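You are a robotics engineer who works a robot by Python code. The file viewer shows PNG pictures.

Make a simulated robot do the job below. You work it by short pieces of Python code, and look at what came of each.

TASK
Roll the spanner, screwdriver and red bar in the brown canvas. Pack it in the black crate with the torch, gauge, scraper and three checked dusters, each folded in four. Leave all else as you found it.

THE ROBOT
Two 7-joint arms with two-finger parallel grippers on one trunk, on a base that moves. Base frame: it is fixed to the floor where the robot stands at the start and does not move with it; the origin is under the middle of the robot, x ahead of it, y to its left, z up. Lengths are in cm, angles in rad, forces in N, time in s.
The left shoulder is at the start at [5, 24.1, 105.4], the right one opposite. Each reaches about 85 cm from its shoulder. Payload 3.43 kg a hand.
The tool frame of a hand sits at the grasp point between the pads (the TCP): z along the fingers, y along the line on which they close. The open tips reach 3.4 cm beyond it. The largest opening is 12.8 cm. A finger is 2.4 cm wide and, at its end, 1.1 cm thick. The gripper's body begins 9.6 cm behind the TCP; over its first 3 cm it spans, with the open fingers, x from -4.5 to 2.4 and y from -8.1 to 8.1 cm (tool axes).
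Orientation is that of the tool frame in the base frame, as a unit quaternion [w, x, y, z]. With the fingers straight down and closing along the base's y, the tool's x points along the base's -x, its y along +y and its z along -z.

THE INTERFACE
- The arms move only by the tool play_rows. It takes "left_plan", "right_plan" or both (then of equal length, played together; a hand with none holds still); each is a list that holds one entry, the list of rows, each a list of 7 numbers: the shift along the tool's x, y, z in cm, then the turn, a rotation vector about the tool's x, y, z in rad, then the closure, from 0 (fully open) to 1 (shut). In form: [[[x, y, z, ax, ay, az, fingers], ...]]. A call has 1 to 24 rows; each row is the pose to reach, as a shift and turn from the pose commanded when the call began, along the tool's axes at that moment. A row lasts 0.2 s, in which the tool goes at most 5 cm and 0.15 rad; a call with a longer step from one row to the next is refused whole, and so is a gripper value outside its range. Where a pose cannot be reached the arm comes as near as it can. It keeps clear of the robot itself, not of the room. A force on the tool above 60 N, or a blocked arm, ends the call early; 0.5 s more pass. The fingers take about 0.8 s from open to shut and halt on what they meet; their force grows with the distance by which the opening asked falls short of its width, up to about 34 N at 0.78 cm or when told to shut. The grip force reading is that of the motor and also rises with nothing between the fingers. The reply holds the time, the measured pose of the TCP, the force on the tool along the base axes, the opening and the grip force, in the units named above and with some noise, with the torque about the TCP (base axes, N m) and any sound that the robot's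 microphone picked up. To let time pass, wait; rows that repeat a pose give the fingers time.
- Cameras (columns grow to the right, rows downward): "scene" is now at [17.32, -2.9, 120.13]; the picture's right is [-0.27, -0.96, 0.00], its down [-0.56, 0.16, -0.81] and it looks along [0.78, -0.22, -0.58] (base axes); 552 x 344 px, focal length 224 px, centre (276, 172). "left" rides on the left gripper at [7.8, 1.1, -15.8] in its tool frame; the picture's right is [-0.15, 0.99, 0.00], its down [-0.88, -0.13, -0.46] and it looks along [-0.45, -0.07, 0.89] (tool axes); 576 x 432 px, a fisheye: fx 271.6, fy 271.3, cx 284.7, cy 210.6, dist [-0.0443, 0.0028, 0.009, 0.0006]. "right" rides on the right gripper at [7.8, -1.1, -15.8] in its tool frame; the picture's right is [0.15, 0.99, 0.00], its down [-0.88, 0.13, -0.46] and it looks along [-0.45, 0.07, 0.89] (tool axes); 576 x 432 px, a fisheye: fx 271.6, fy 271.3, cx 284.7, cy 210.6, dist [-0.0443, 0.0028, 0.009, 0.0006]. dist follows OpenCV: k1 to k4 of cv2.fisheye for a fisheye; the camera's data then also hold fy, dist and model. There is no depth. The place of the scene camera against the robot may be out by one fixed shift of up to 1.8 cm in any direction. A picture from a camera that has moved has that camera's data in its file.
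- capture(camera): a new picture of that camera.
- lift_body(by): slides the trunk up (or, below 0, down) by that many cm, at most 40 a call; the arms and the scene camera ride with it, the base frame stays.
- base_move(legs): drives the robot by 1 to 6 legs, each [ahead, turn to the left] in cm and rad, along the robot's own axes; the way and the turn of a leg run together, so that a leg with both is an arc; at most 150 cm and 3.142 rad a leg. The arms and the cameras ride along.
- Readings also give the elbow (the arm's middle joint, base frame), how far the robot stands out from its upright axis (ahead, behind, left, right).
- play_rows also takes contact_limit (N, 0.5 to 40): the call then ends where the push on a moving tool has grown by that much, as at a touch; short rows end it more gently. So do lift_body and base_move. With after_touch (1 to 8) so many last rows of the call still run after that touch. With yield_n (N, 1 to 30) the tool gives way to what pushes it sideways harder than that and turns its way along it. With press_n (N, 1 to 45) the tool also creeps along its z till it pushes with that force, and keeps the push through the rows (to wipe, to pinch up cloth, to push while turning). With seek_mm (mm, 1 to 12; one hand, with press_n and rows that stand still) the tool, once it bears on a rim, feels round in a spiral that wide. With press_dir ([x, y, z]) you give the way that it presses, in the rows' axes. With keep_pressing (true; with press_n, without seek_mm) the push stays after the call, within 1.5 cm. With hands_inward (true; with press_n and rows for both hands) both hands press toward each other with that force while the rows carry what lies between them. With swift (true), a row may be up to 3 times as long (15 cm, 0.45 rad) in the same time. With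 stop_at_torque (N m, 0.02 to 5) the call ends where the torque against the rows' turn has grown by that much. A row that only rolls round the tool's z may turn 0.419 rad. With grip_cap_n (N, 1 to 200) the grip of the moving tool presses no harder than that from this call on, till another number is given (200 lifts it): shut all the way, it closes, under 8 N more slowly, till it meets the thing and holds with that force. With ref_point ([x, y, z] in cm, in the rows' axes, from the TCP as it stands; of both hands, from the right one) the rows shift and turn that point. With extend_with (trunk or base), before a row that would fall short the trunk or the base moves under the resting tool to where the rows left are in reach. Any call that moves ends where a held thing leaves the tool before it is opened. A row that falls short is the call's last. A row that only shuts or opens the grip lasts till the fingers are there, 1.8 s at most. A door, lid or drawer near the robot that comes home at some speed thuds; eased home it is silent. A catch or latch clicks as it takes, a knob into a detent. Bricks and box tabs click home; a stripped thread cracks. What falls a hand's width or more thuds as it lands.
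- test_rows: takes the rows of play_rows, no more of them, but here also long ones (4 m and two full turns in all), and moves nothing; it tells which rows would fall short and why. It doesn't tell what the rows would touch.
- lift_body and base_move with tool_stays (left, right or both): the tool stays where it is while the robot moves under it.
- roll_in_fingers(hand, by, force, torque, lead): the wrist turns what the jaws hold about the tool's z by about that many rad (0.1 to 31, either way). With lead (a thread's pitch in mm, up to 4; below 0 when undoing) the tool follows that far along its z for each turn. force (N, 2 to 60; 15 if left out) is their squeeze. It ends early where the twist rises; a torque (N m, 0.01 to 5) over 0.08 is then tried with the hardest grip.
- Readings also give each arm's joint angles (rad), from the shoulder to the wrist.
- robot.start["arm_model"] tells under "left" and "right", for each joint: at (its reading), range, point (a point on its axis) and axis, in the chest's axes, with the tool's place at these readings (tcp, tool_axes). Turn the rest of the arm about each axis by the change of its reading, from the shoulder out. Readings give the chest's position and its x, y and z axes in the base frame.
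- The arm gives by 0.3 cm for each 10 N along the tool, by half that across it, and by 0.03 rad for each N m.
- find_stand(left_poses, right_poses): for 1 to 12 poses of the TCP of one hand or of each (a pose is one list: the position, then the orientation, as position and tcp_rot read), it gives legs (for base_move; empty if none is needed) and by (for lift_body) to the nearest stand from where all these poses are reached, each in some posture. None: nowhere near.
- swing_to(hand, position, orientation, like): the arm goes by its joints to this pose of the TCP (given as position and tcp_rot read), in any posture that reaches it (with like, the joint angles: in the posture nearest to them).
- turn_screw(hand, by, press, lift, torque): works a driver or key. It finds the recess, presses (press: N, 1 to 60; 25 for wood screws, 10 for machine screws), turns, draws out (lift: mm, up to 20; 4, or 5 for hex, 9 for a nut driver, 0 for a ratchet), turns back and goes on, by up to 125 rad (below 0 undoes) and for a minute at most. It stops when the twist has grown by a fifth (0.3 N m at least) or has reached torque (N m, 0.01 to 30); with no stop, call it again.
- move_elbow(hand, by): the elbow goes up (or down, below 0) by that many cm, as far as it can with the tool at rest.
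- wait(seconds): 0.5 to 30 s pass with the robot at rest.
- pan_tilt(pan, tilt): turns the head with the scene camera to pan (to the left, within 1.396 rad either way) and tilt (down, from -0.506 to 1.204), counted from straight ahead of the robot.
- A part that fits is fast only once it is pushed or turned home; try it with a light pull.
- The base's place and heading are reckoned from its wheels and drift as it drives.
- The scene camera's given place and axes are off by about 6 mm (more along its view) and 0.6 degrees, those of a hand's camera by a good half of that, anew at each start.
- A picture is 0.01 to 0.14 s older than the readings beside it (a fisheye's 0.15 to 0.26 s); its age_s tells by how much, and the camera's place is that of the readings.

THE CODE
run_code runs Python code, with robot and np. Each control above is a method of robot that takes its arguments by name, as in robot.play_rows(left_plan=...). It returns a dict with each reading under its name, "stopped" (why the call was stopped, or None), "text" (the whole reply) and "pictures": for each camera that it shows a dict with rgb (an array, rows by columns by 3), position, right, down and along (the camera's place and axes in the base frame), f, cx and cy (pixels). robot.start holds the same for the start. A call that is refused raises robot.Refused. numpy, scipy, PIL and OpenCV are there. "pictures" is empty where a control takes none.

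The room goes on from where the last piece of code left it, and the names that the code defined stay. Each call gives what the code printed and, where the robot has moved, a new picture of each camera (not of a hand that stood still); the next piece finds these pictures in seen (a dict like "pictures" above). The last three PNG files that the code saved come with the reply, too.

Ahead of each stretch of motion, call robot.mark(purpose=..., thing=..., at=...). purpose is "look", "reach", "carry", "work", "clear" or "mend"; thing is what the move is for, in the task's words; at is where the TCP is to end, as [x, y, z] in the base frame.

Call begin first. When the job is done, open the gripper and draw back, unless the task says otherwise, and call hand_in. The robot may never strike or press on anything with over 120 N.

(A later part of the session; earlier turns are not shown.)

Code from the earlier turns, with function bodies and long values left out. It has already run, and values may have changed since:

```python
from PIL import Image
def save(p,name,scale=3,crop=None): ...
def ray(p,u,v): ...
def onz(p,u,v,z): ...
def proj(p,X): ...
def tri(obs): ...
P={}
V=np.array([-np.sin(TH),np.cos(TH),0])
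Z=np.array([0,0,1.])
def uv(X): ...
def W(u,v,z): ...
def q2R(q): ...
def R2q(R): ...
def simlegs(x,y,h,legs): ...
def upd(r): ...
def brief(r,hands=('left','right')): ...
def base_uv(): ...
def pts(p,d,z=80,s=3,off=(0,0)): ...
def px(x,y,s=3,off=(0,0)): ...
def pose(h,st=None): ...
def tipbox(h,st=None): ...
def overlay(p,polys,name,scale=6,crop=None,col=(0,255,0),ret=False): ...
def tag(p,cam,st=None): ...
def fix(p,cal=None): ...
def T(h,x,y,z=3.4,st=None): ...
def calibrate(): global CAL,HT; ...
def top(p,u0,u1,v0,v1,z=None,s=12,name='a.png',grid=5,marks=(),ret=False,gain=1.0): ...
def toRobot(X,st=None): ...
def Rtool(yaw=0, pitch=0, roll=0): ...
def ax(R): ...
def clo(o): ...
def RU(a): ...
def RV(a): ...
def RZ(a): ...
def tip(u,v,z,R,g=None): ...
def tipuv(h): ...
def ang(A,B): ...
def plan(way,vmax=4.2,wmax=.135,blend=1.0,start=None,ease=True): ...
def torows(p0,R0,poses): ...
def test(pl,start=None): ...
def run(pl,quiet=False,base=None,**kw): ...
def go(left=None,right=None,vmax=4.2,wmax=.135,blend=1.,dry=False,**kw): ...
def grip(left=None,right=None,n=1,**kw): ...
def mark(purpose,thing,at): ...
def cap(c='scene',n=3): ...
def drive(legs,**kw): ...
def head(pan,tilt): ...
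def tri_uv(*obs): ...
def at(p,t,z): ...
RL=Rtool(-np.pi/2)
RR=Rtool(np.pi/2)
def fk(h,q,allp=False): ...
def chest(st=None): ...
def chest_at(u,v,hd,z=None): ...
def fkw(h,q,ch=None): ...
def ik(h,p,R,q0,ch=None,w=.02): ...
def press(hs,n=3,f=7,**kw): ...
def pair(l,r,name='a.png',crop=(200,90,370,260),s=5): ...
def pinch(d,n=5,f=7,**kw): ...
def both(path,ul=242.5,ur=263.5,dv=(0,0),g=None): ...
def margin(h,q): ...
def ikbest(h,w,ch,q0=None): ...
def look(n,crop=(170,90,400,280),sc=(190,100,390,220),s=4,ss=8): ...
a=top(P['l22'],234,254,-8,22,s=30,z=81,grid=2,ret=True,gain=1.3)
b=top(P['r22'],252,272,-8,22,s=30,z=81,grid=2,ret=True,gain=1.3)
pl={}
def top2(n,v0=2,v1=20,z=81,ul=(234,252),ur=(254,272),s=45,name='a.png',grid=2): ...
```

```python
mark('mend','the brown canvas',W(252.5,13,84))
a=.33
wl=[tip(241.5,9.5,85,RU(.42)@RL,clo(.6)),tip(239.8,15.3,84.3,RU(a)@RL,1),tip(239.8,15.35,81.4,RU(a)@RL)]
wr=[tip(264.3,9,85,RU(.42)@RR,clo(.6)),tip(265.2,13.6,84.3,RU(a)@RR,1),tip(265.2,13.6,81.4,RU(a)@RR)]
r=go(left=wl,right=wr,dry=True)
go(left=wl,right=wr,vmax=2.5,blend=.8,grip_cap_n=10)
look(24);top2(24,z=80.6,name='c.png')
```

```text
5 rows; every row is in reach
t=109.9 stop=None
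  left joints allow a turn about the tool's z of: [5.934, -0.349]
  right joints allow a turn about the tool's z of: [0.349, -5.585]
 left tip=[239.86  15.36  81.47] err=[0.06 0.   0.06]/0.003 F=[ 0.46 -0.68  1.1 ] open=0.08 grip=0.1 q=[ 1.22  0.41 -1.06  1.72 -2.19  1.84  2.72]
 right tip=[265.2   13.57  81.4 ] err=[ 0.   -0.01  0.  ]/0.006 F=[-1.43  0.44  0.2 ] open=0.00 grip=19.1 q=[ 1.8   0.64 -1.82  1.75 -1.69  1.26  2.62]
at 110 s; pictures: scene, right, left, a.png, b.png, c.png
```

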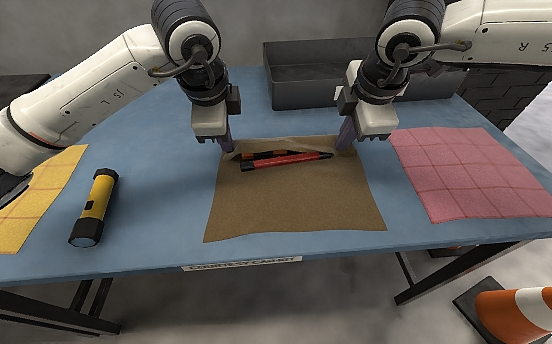

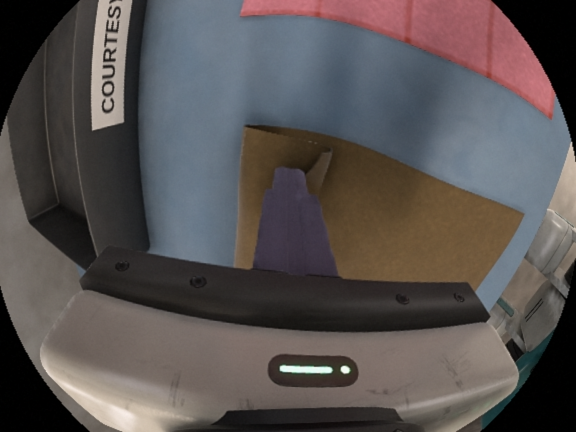

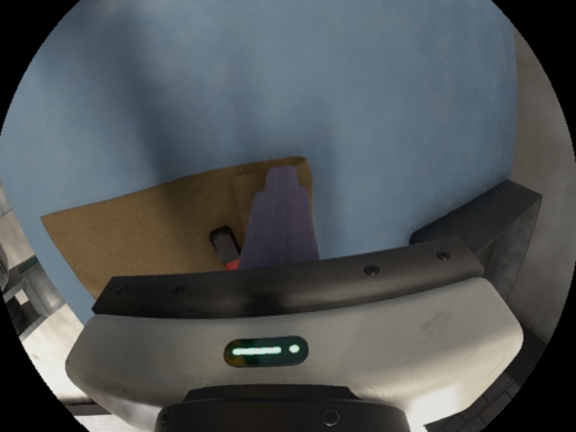

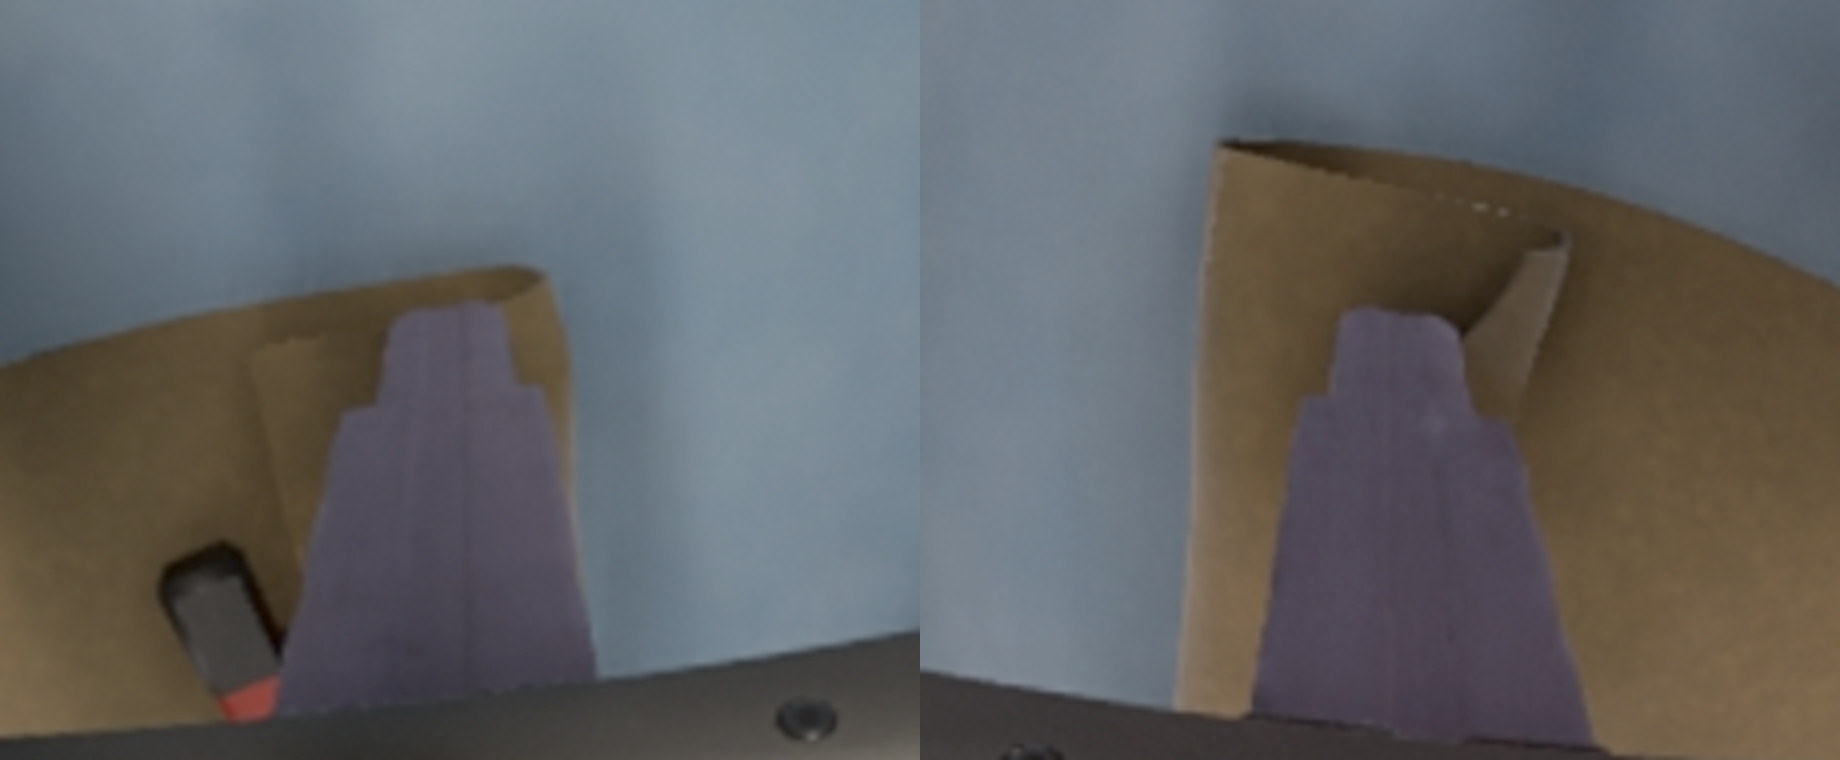

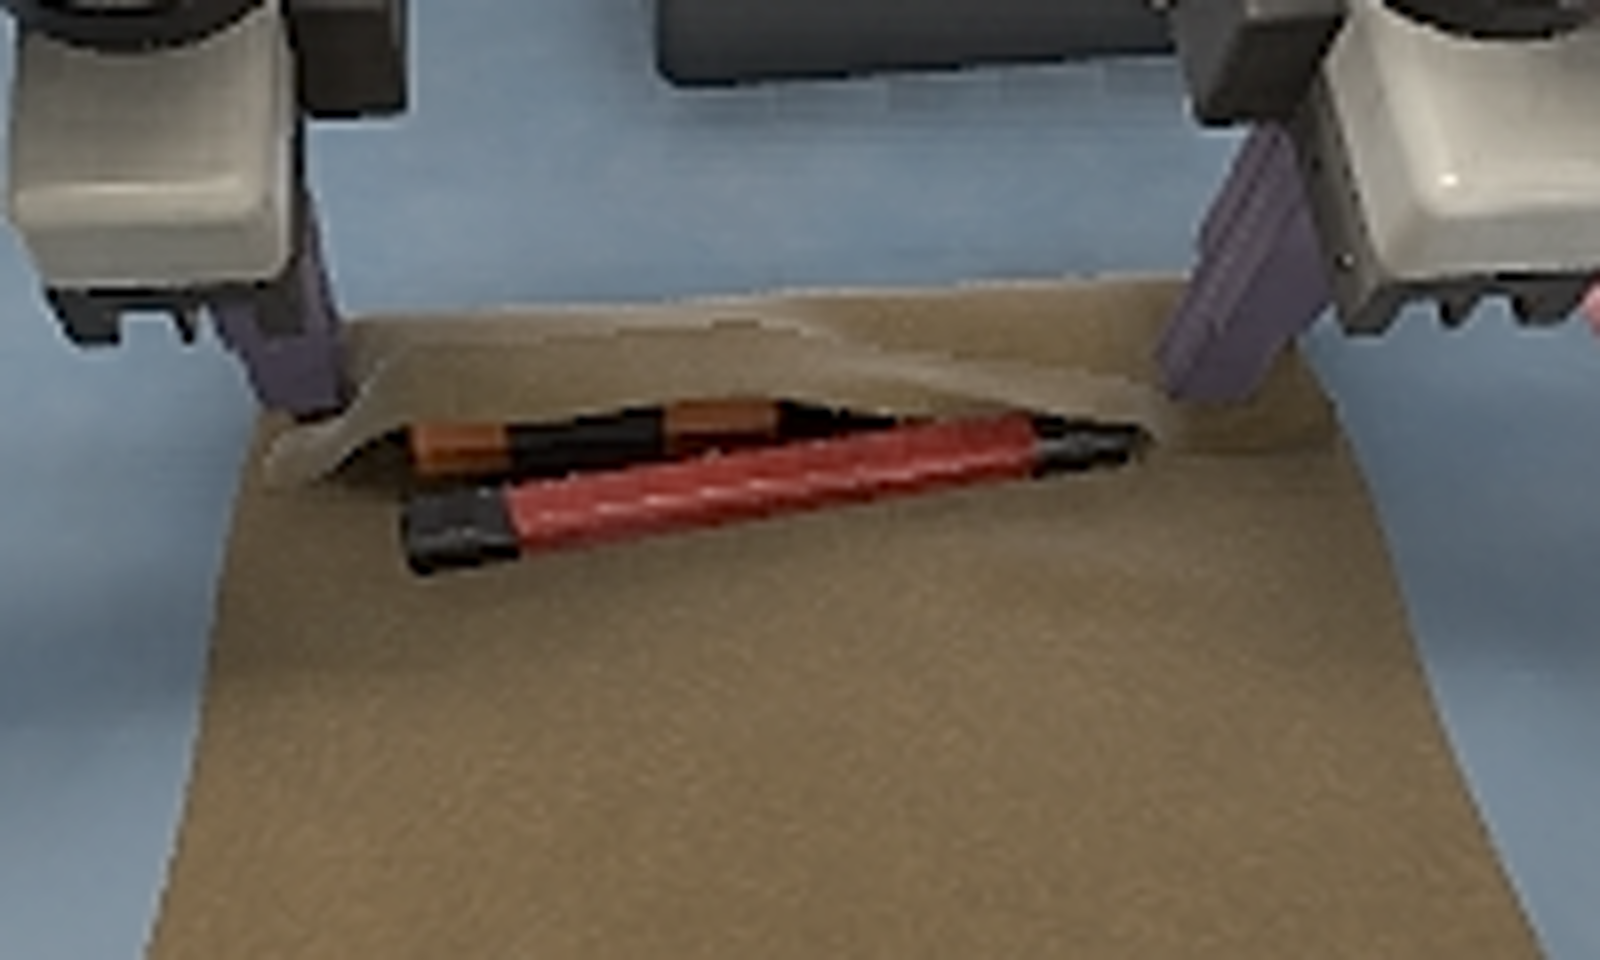

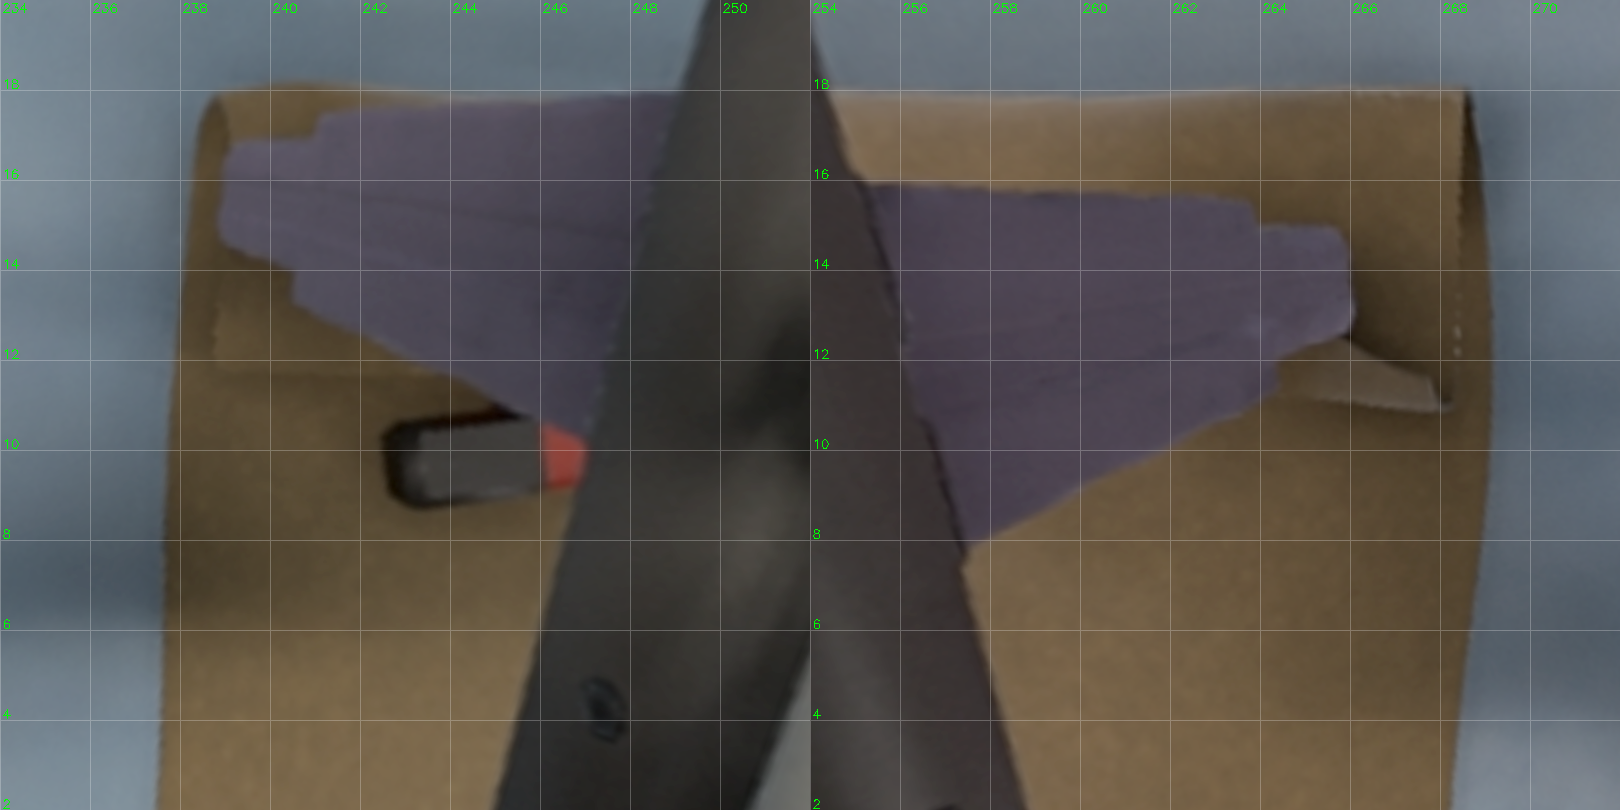

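```python
pl={}
for h,d in(('left',3.2),('right',2.4)):
    p,R=pose(h);q=p-(tipuv(h)[2]-80.85)*Z
    pl[h]=[(q,R,1)]
run(pl,quiet=True)
pl={}
for h,d in(('left',3.2),('right',2.4)):
    p,R=pose(h)
    pl[h]=[(p,R,1)]*3+[(p-d*V*i/6,R,1) for i in range(1,7)]
pd=[float(x) for x in pose('right')[1].T@(-Z)];print(pd,pose('left')[1].T@(-Z))
run(pl,press_n=4)
look(25);top2(25,z=80.6,name='c.png')
```

```text
[-0.0003360964596839308, 0.32248455306673013, 0.9465746669294086] [-0.   -0.33  0.94]
t=112.7 stop=None
  left joints allow a turn about the tool's z of: [5.934, -0.175]
  right joints allow a turn about the tool's z of: [0.349, -5.585]
 left tip=[239.85  12.45  80.54] err=[ 0.01  0.25 -0.31]/0.009 F=[0.84 2.96 7.7 ] open=0.04 grip=0.0 q=[ 1.17  0.44 -1.07  1.84 -2.2   1.87  2.81]
 right tip=[265.06  11.57  80.59] err=[-0.13  0.34 -0.28]/0.008 F=[-1.23  3.7   6.4 ] open=0.00 grip=18.8 q=[ 1.79  0.67 -1.82  1.85 -1.74  1.25  2.69]
at 113 s; pictures: scene, right, left, a.png, b.png, c.png
```

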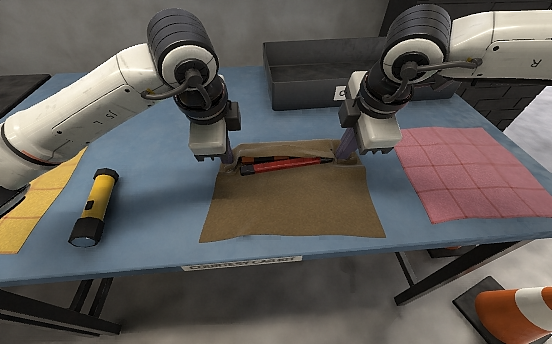

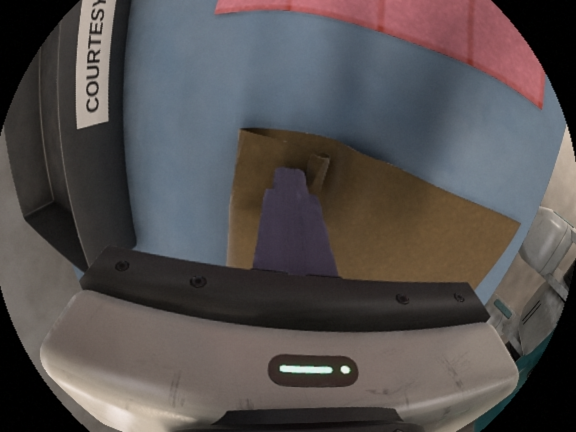

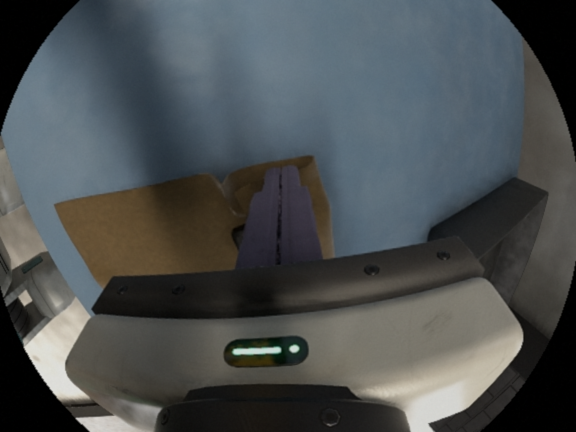

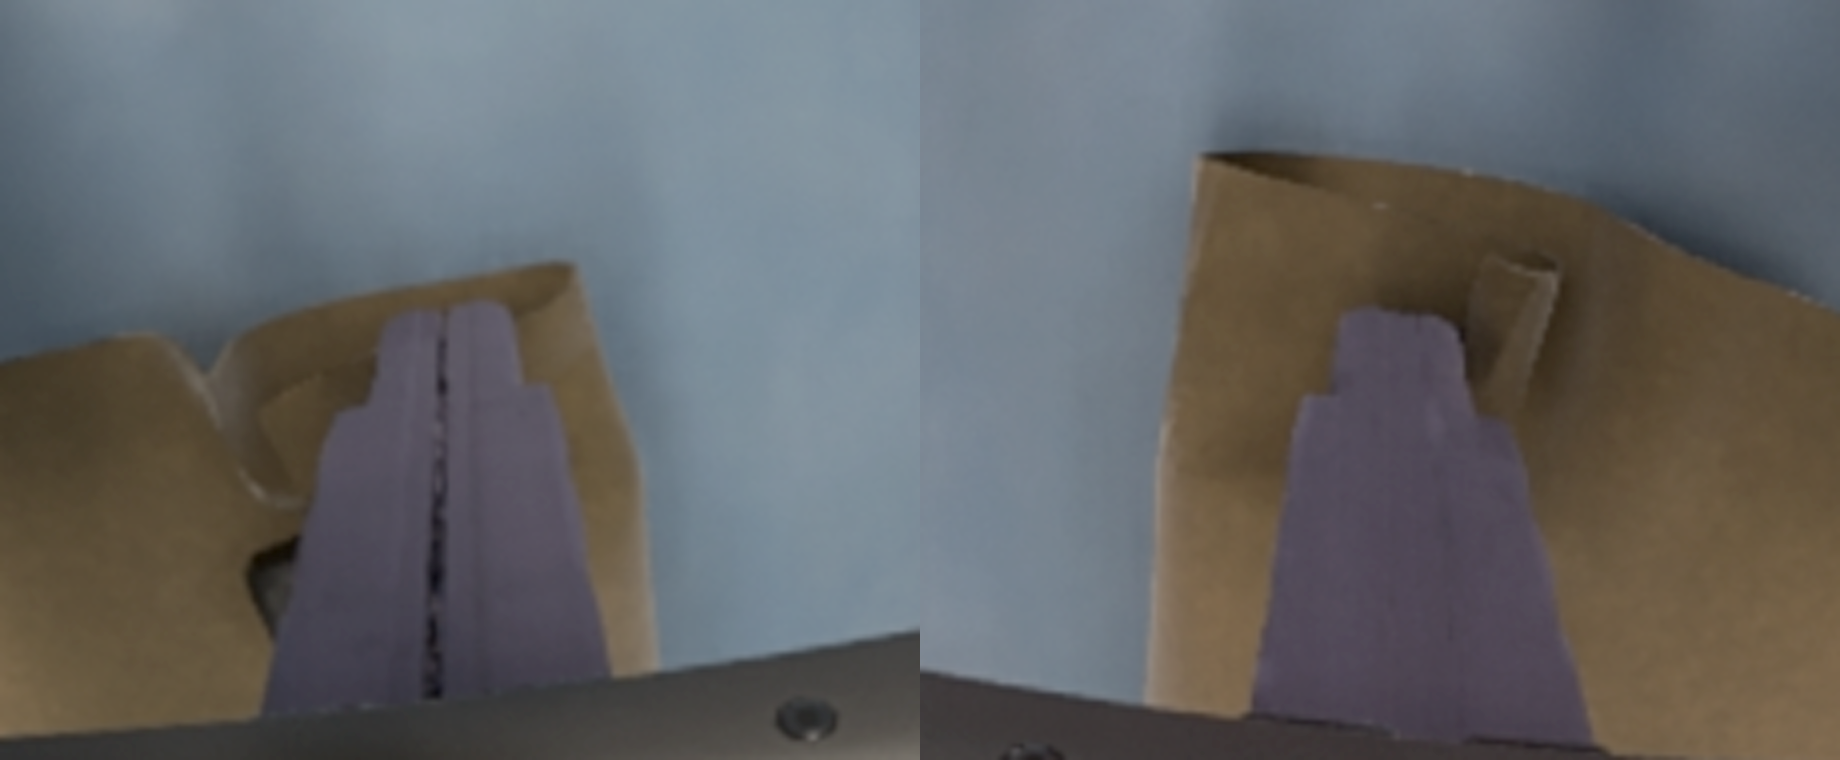

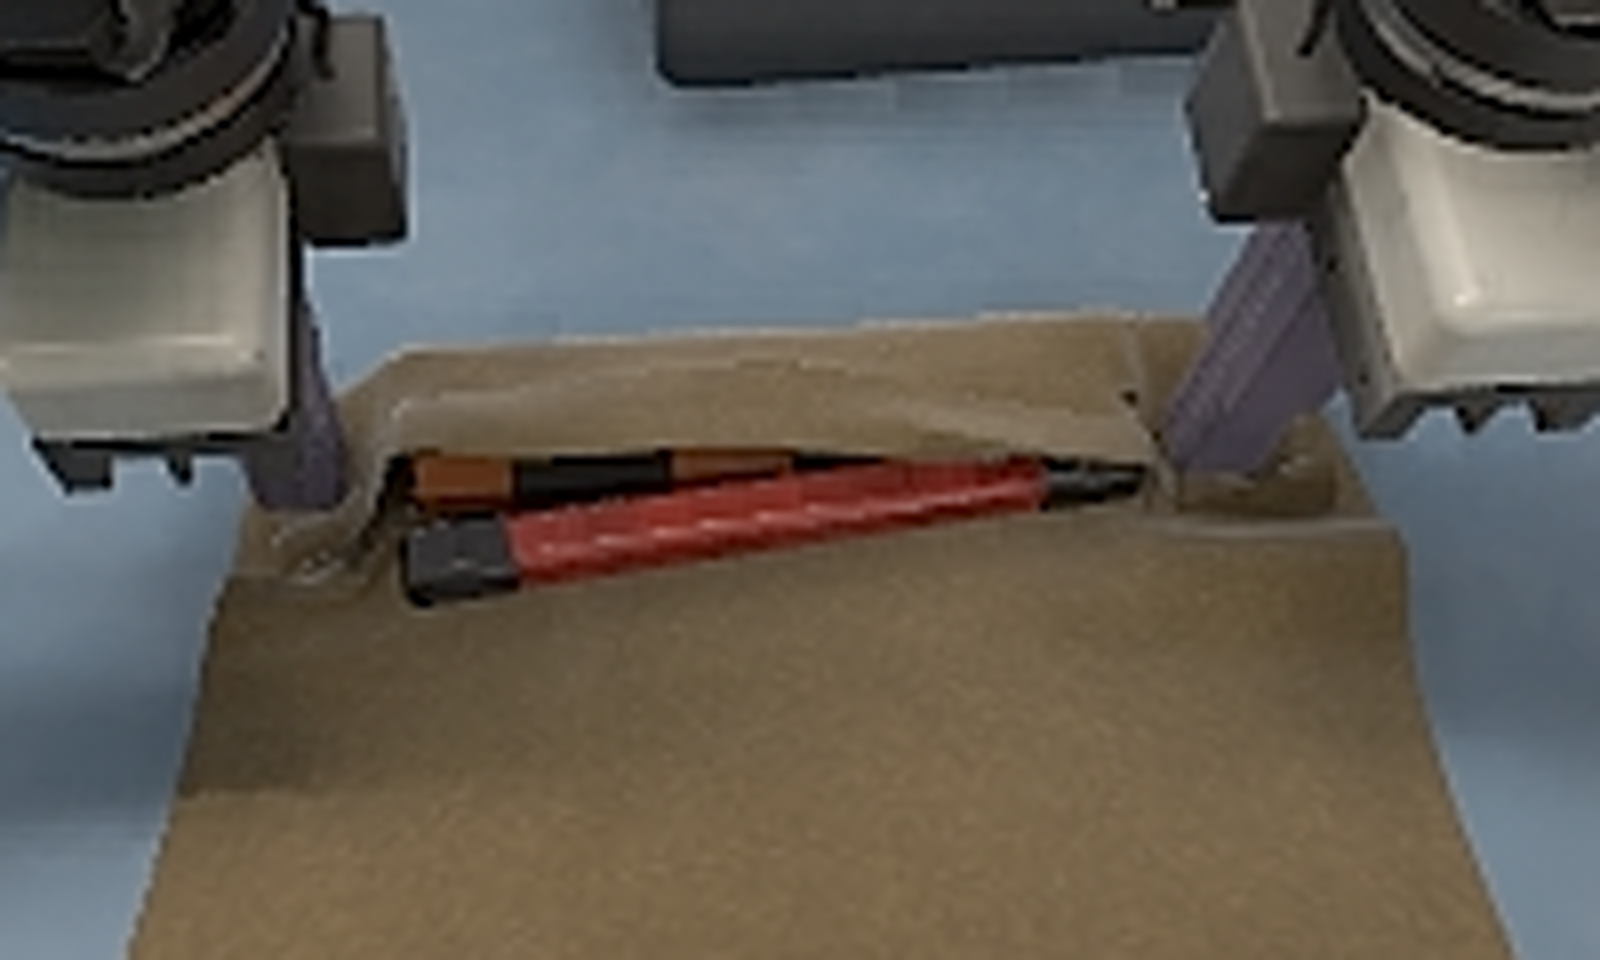

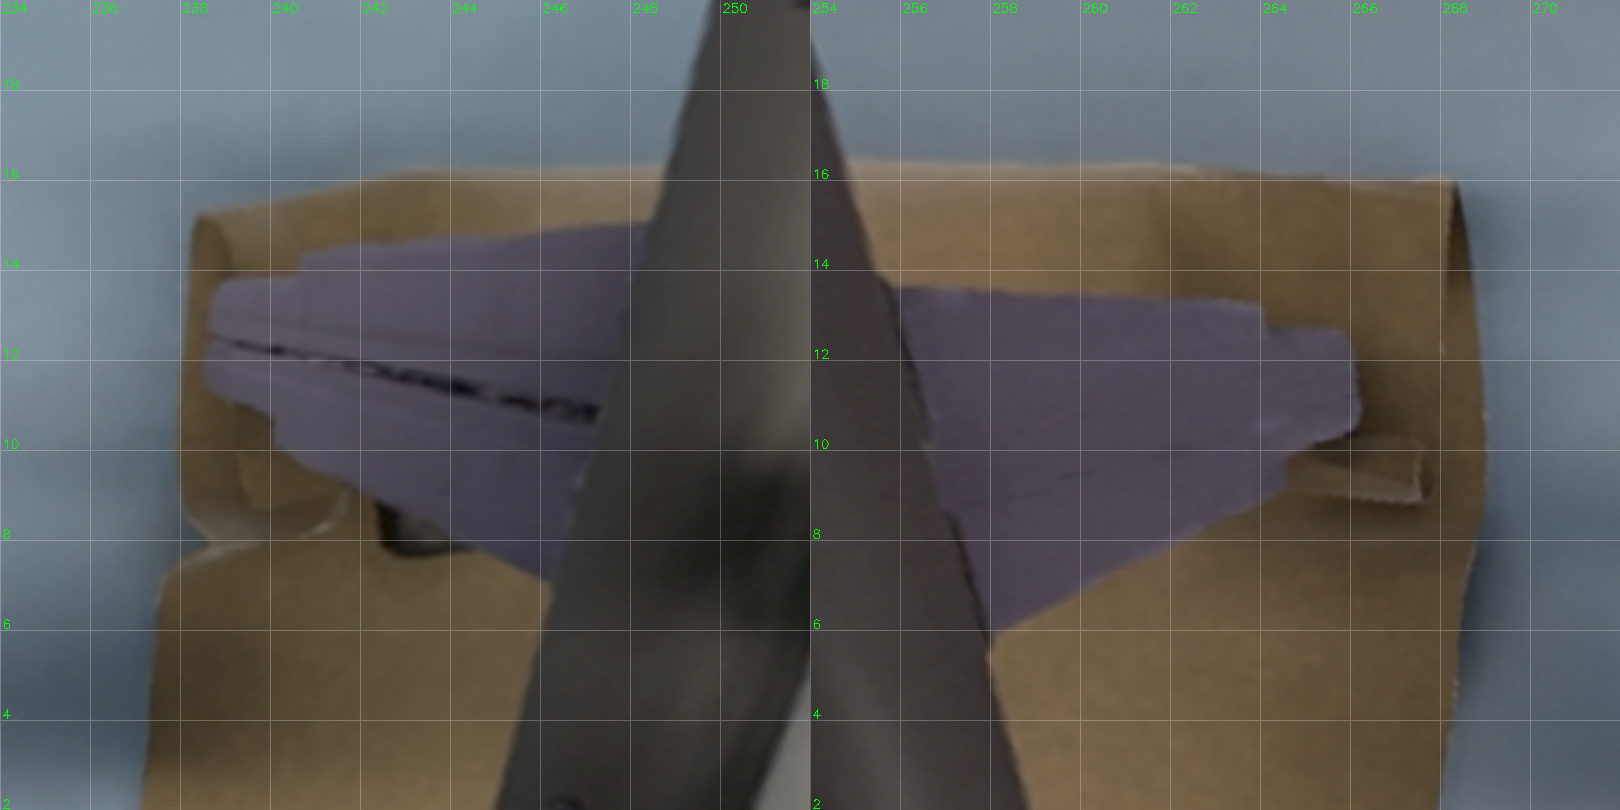

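```python
tl,tr=tipuv('left'),tipuv('right')
a=-.03
go(left=[tip(tl[0],tl[1]+.1,80.75,RU(.15)@RL),tip(tl[0],tl[1]+.1,80.5,RU(a)@RL)],right=[tip(tr[0],tr[1]+.1,80.75,RU(.15)@RR),tip(tr[0],tr[1]+.1,80.5,RU(a)@RR)],wmax=.1)
pl={}
for h,d in(('left',4.0),('right',3.0)):
    p,R=pose(h)
    pl[h]=[(p,R,1)]*3+[(p-d/2*V*i/8,R,clo(d*i/8)) for i in range(1,9)]
run(pl,press_n=6)
look(26);top2(26,z=80.6,name='c.png')
```

```text
t=114.9 stop=None
  left joints allow a turn about the tool's z of: [5.585, -0.349]
  right joints allow a turn about the tool's z of: [0.698, -5.236]
 left tip=[239.85  12.46  80.25] err=[ 0.02 -0.06 -0.25]/0.007 F=[1.21 1.07 3.1 ] open=0.00 grip=0.1 q=[ 1.38  0.36 -1.22  1.4  -1.77  1.84  2.65]
 right tip=[265.12  11.51  80.29] err=[ 0.06 -0.13 -0.21]/0.010 F=[-1.92 -0.27  4.1 ] open=0.00 grip=18.7 q=[ 1.74  0.47 -1.77  1.37 -1.36  1.51  2.35]
t=117.5 stop=None
  left joints allow a turn about the tool's z of: [5.585, -0.349]
  right joints allow a turn about the tool's z of: [0.524, -5.411]
 left tip=[239.87  10.58  80.27] err=[-0.    0.1   0.02]/0.009 F=[1.48 0.32 6.3 ] open=4.00 grip=0.2 q=[ 1.36  0.4  -1.21  1.5  -1.76  1.84  2.71]
 right tip=[265.11  10.08  80.3 ] err=[-0.01  0.06  0.01]/0.003 F=[-2.83  1.95  6.4 ] open=2.96 grip=0.0 q=[ 1.75  0.51 -1.77  1.45 -1.37  1.5   2.39]
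at 117 s; pictures: scene, right, left, a.png, b.png, c.png
```

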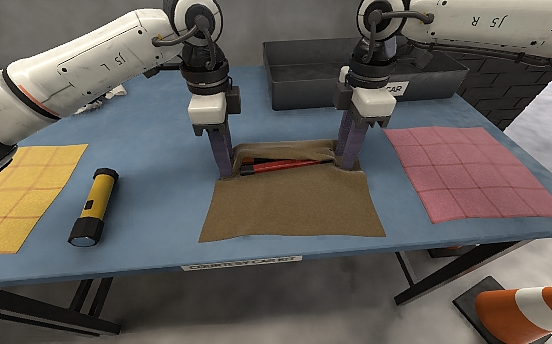

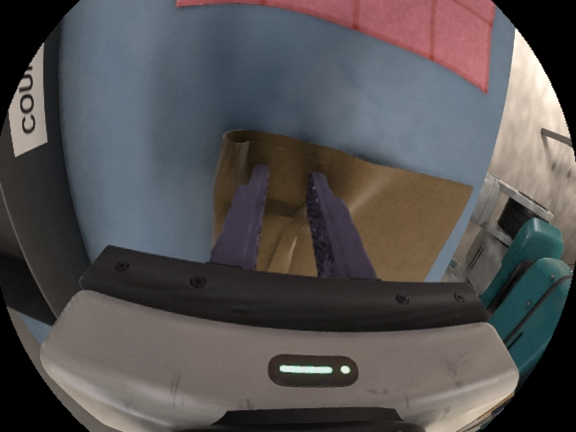

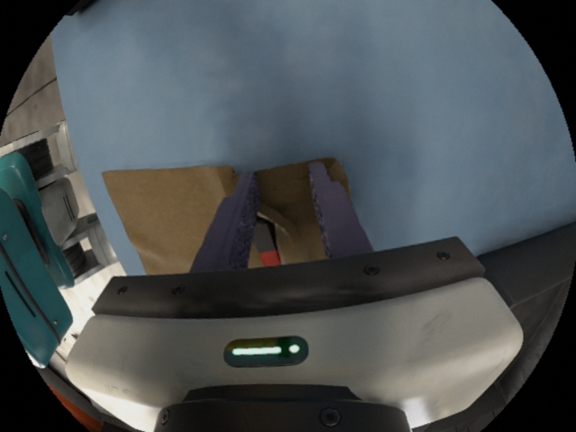

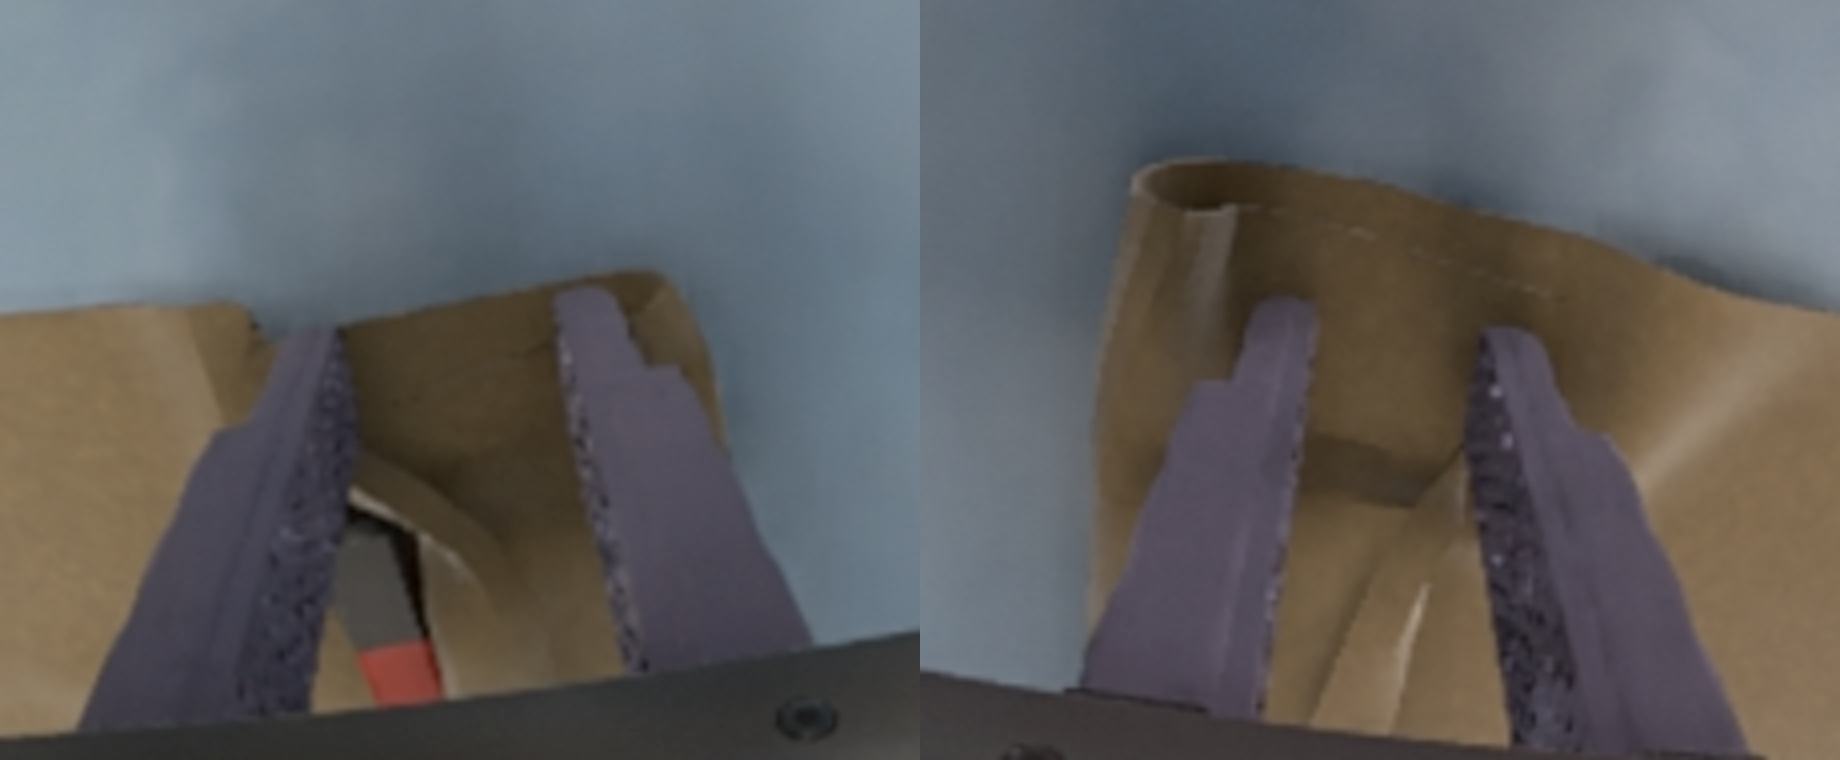

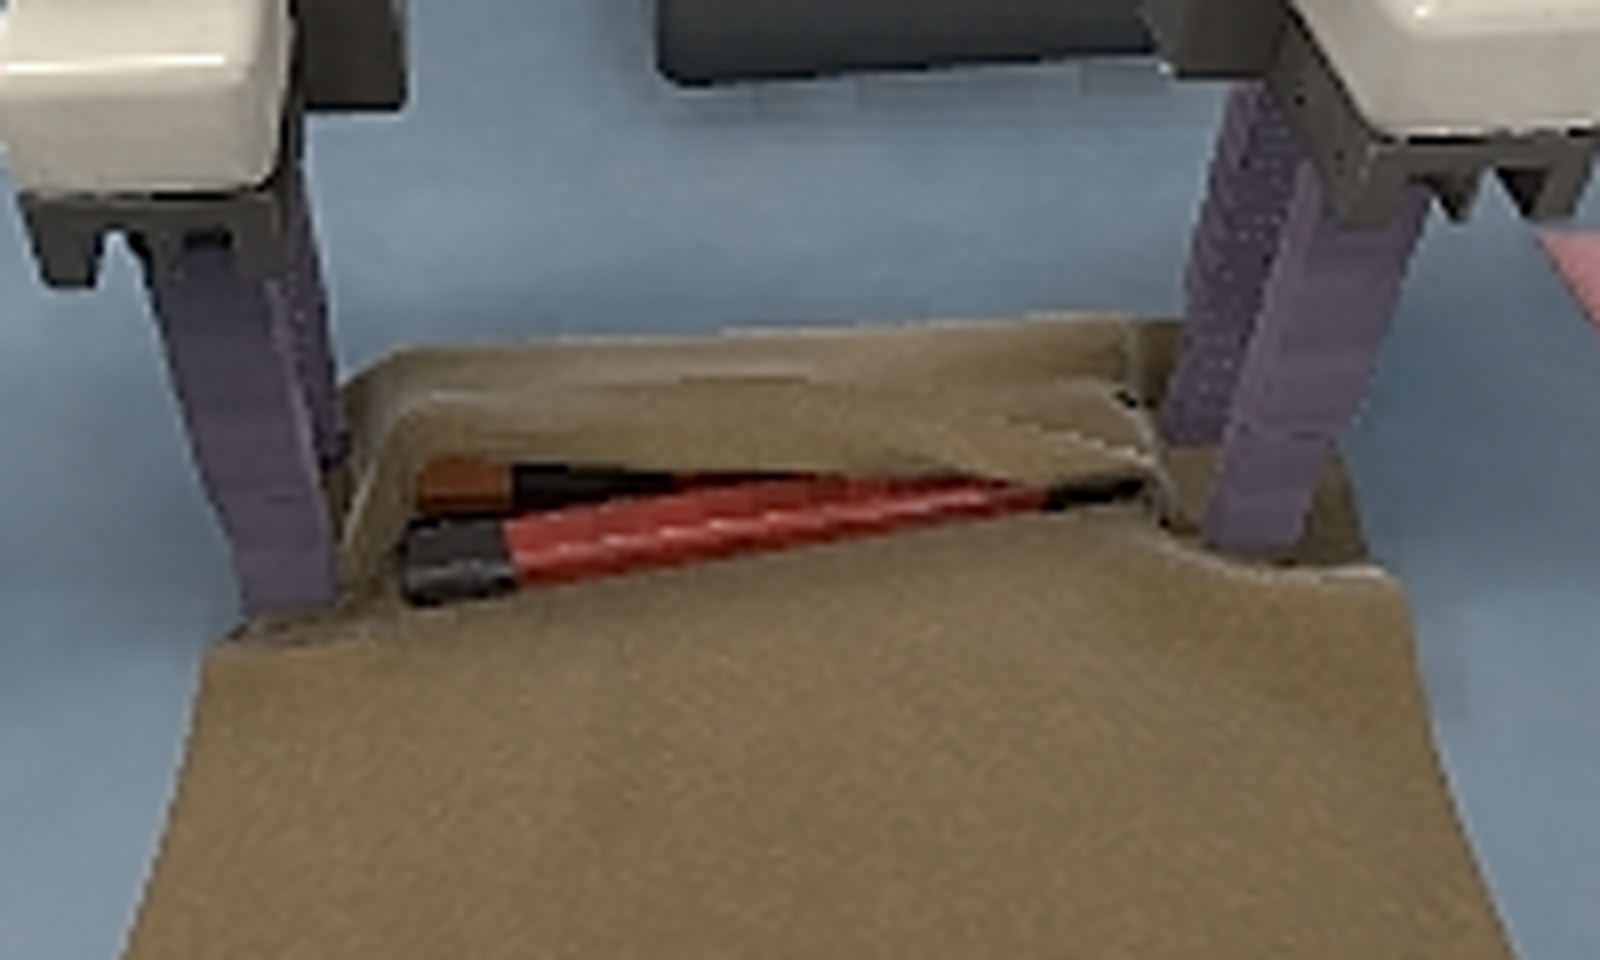

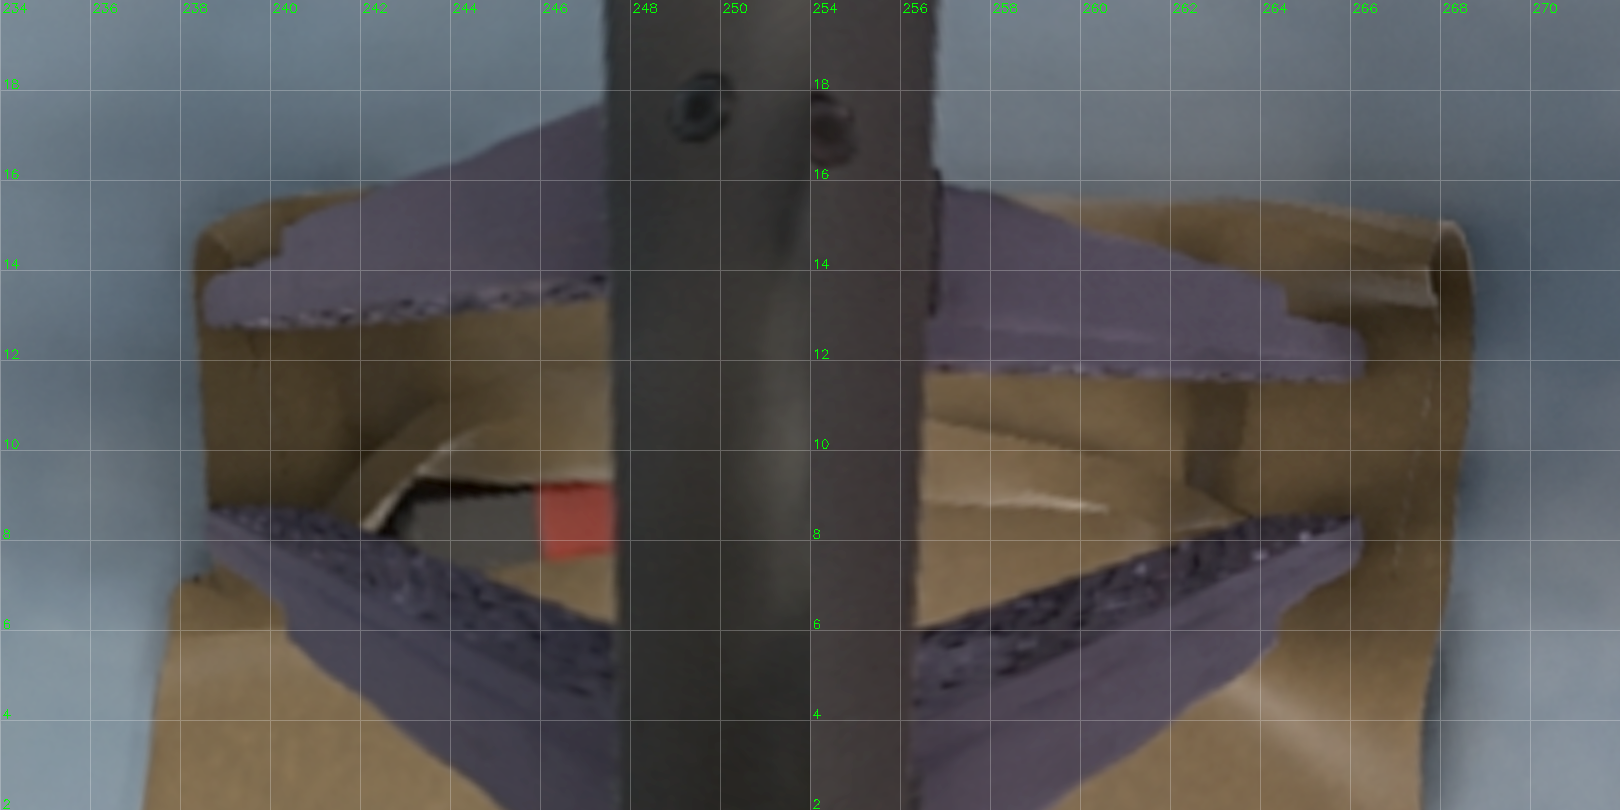

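```python
p,R=pose('left');d=2.8
run({'left':[(p-d/2*V*i/7,R,clo(4+d*i/7)) for i in range(1,8)]},press_n=6)
look(27);top2(27,z=80.6,name='c.png')
```

```text
t=120.1 stop=None
  left joints allow a turn about the tool's z of: [5.76, -0.175]
 left tip=[239.85   9.16  80.28] err=[-0.   -0.04  0.01]/0.006 F=[ 1.71 -0.02  7.5 ] open=6.40 grip=2.6 q=[ 1.36  0.41 -1.21  1.57 -1.75  1.85  2.76]
at 120 s; pictures: scene, left, a.png, b.png, c.png
```

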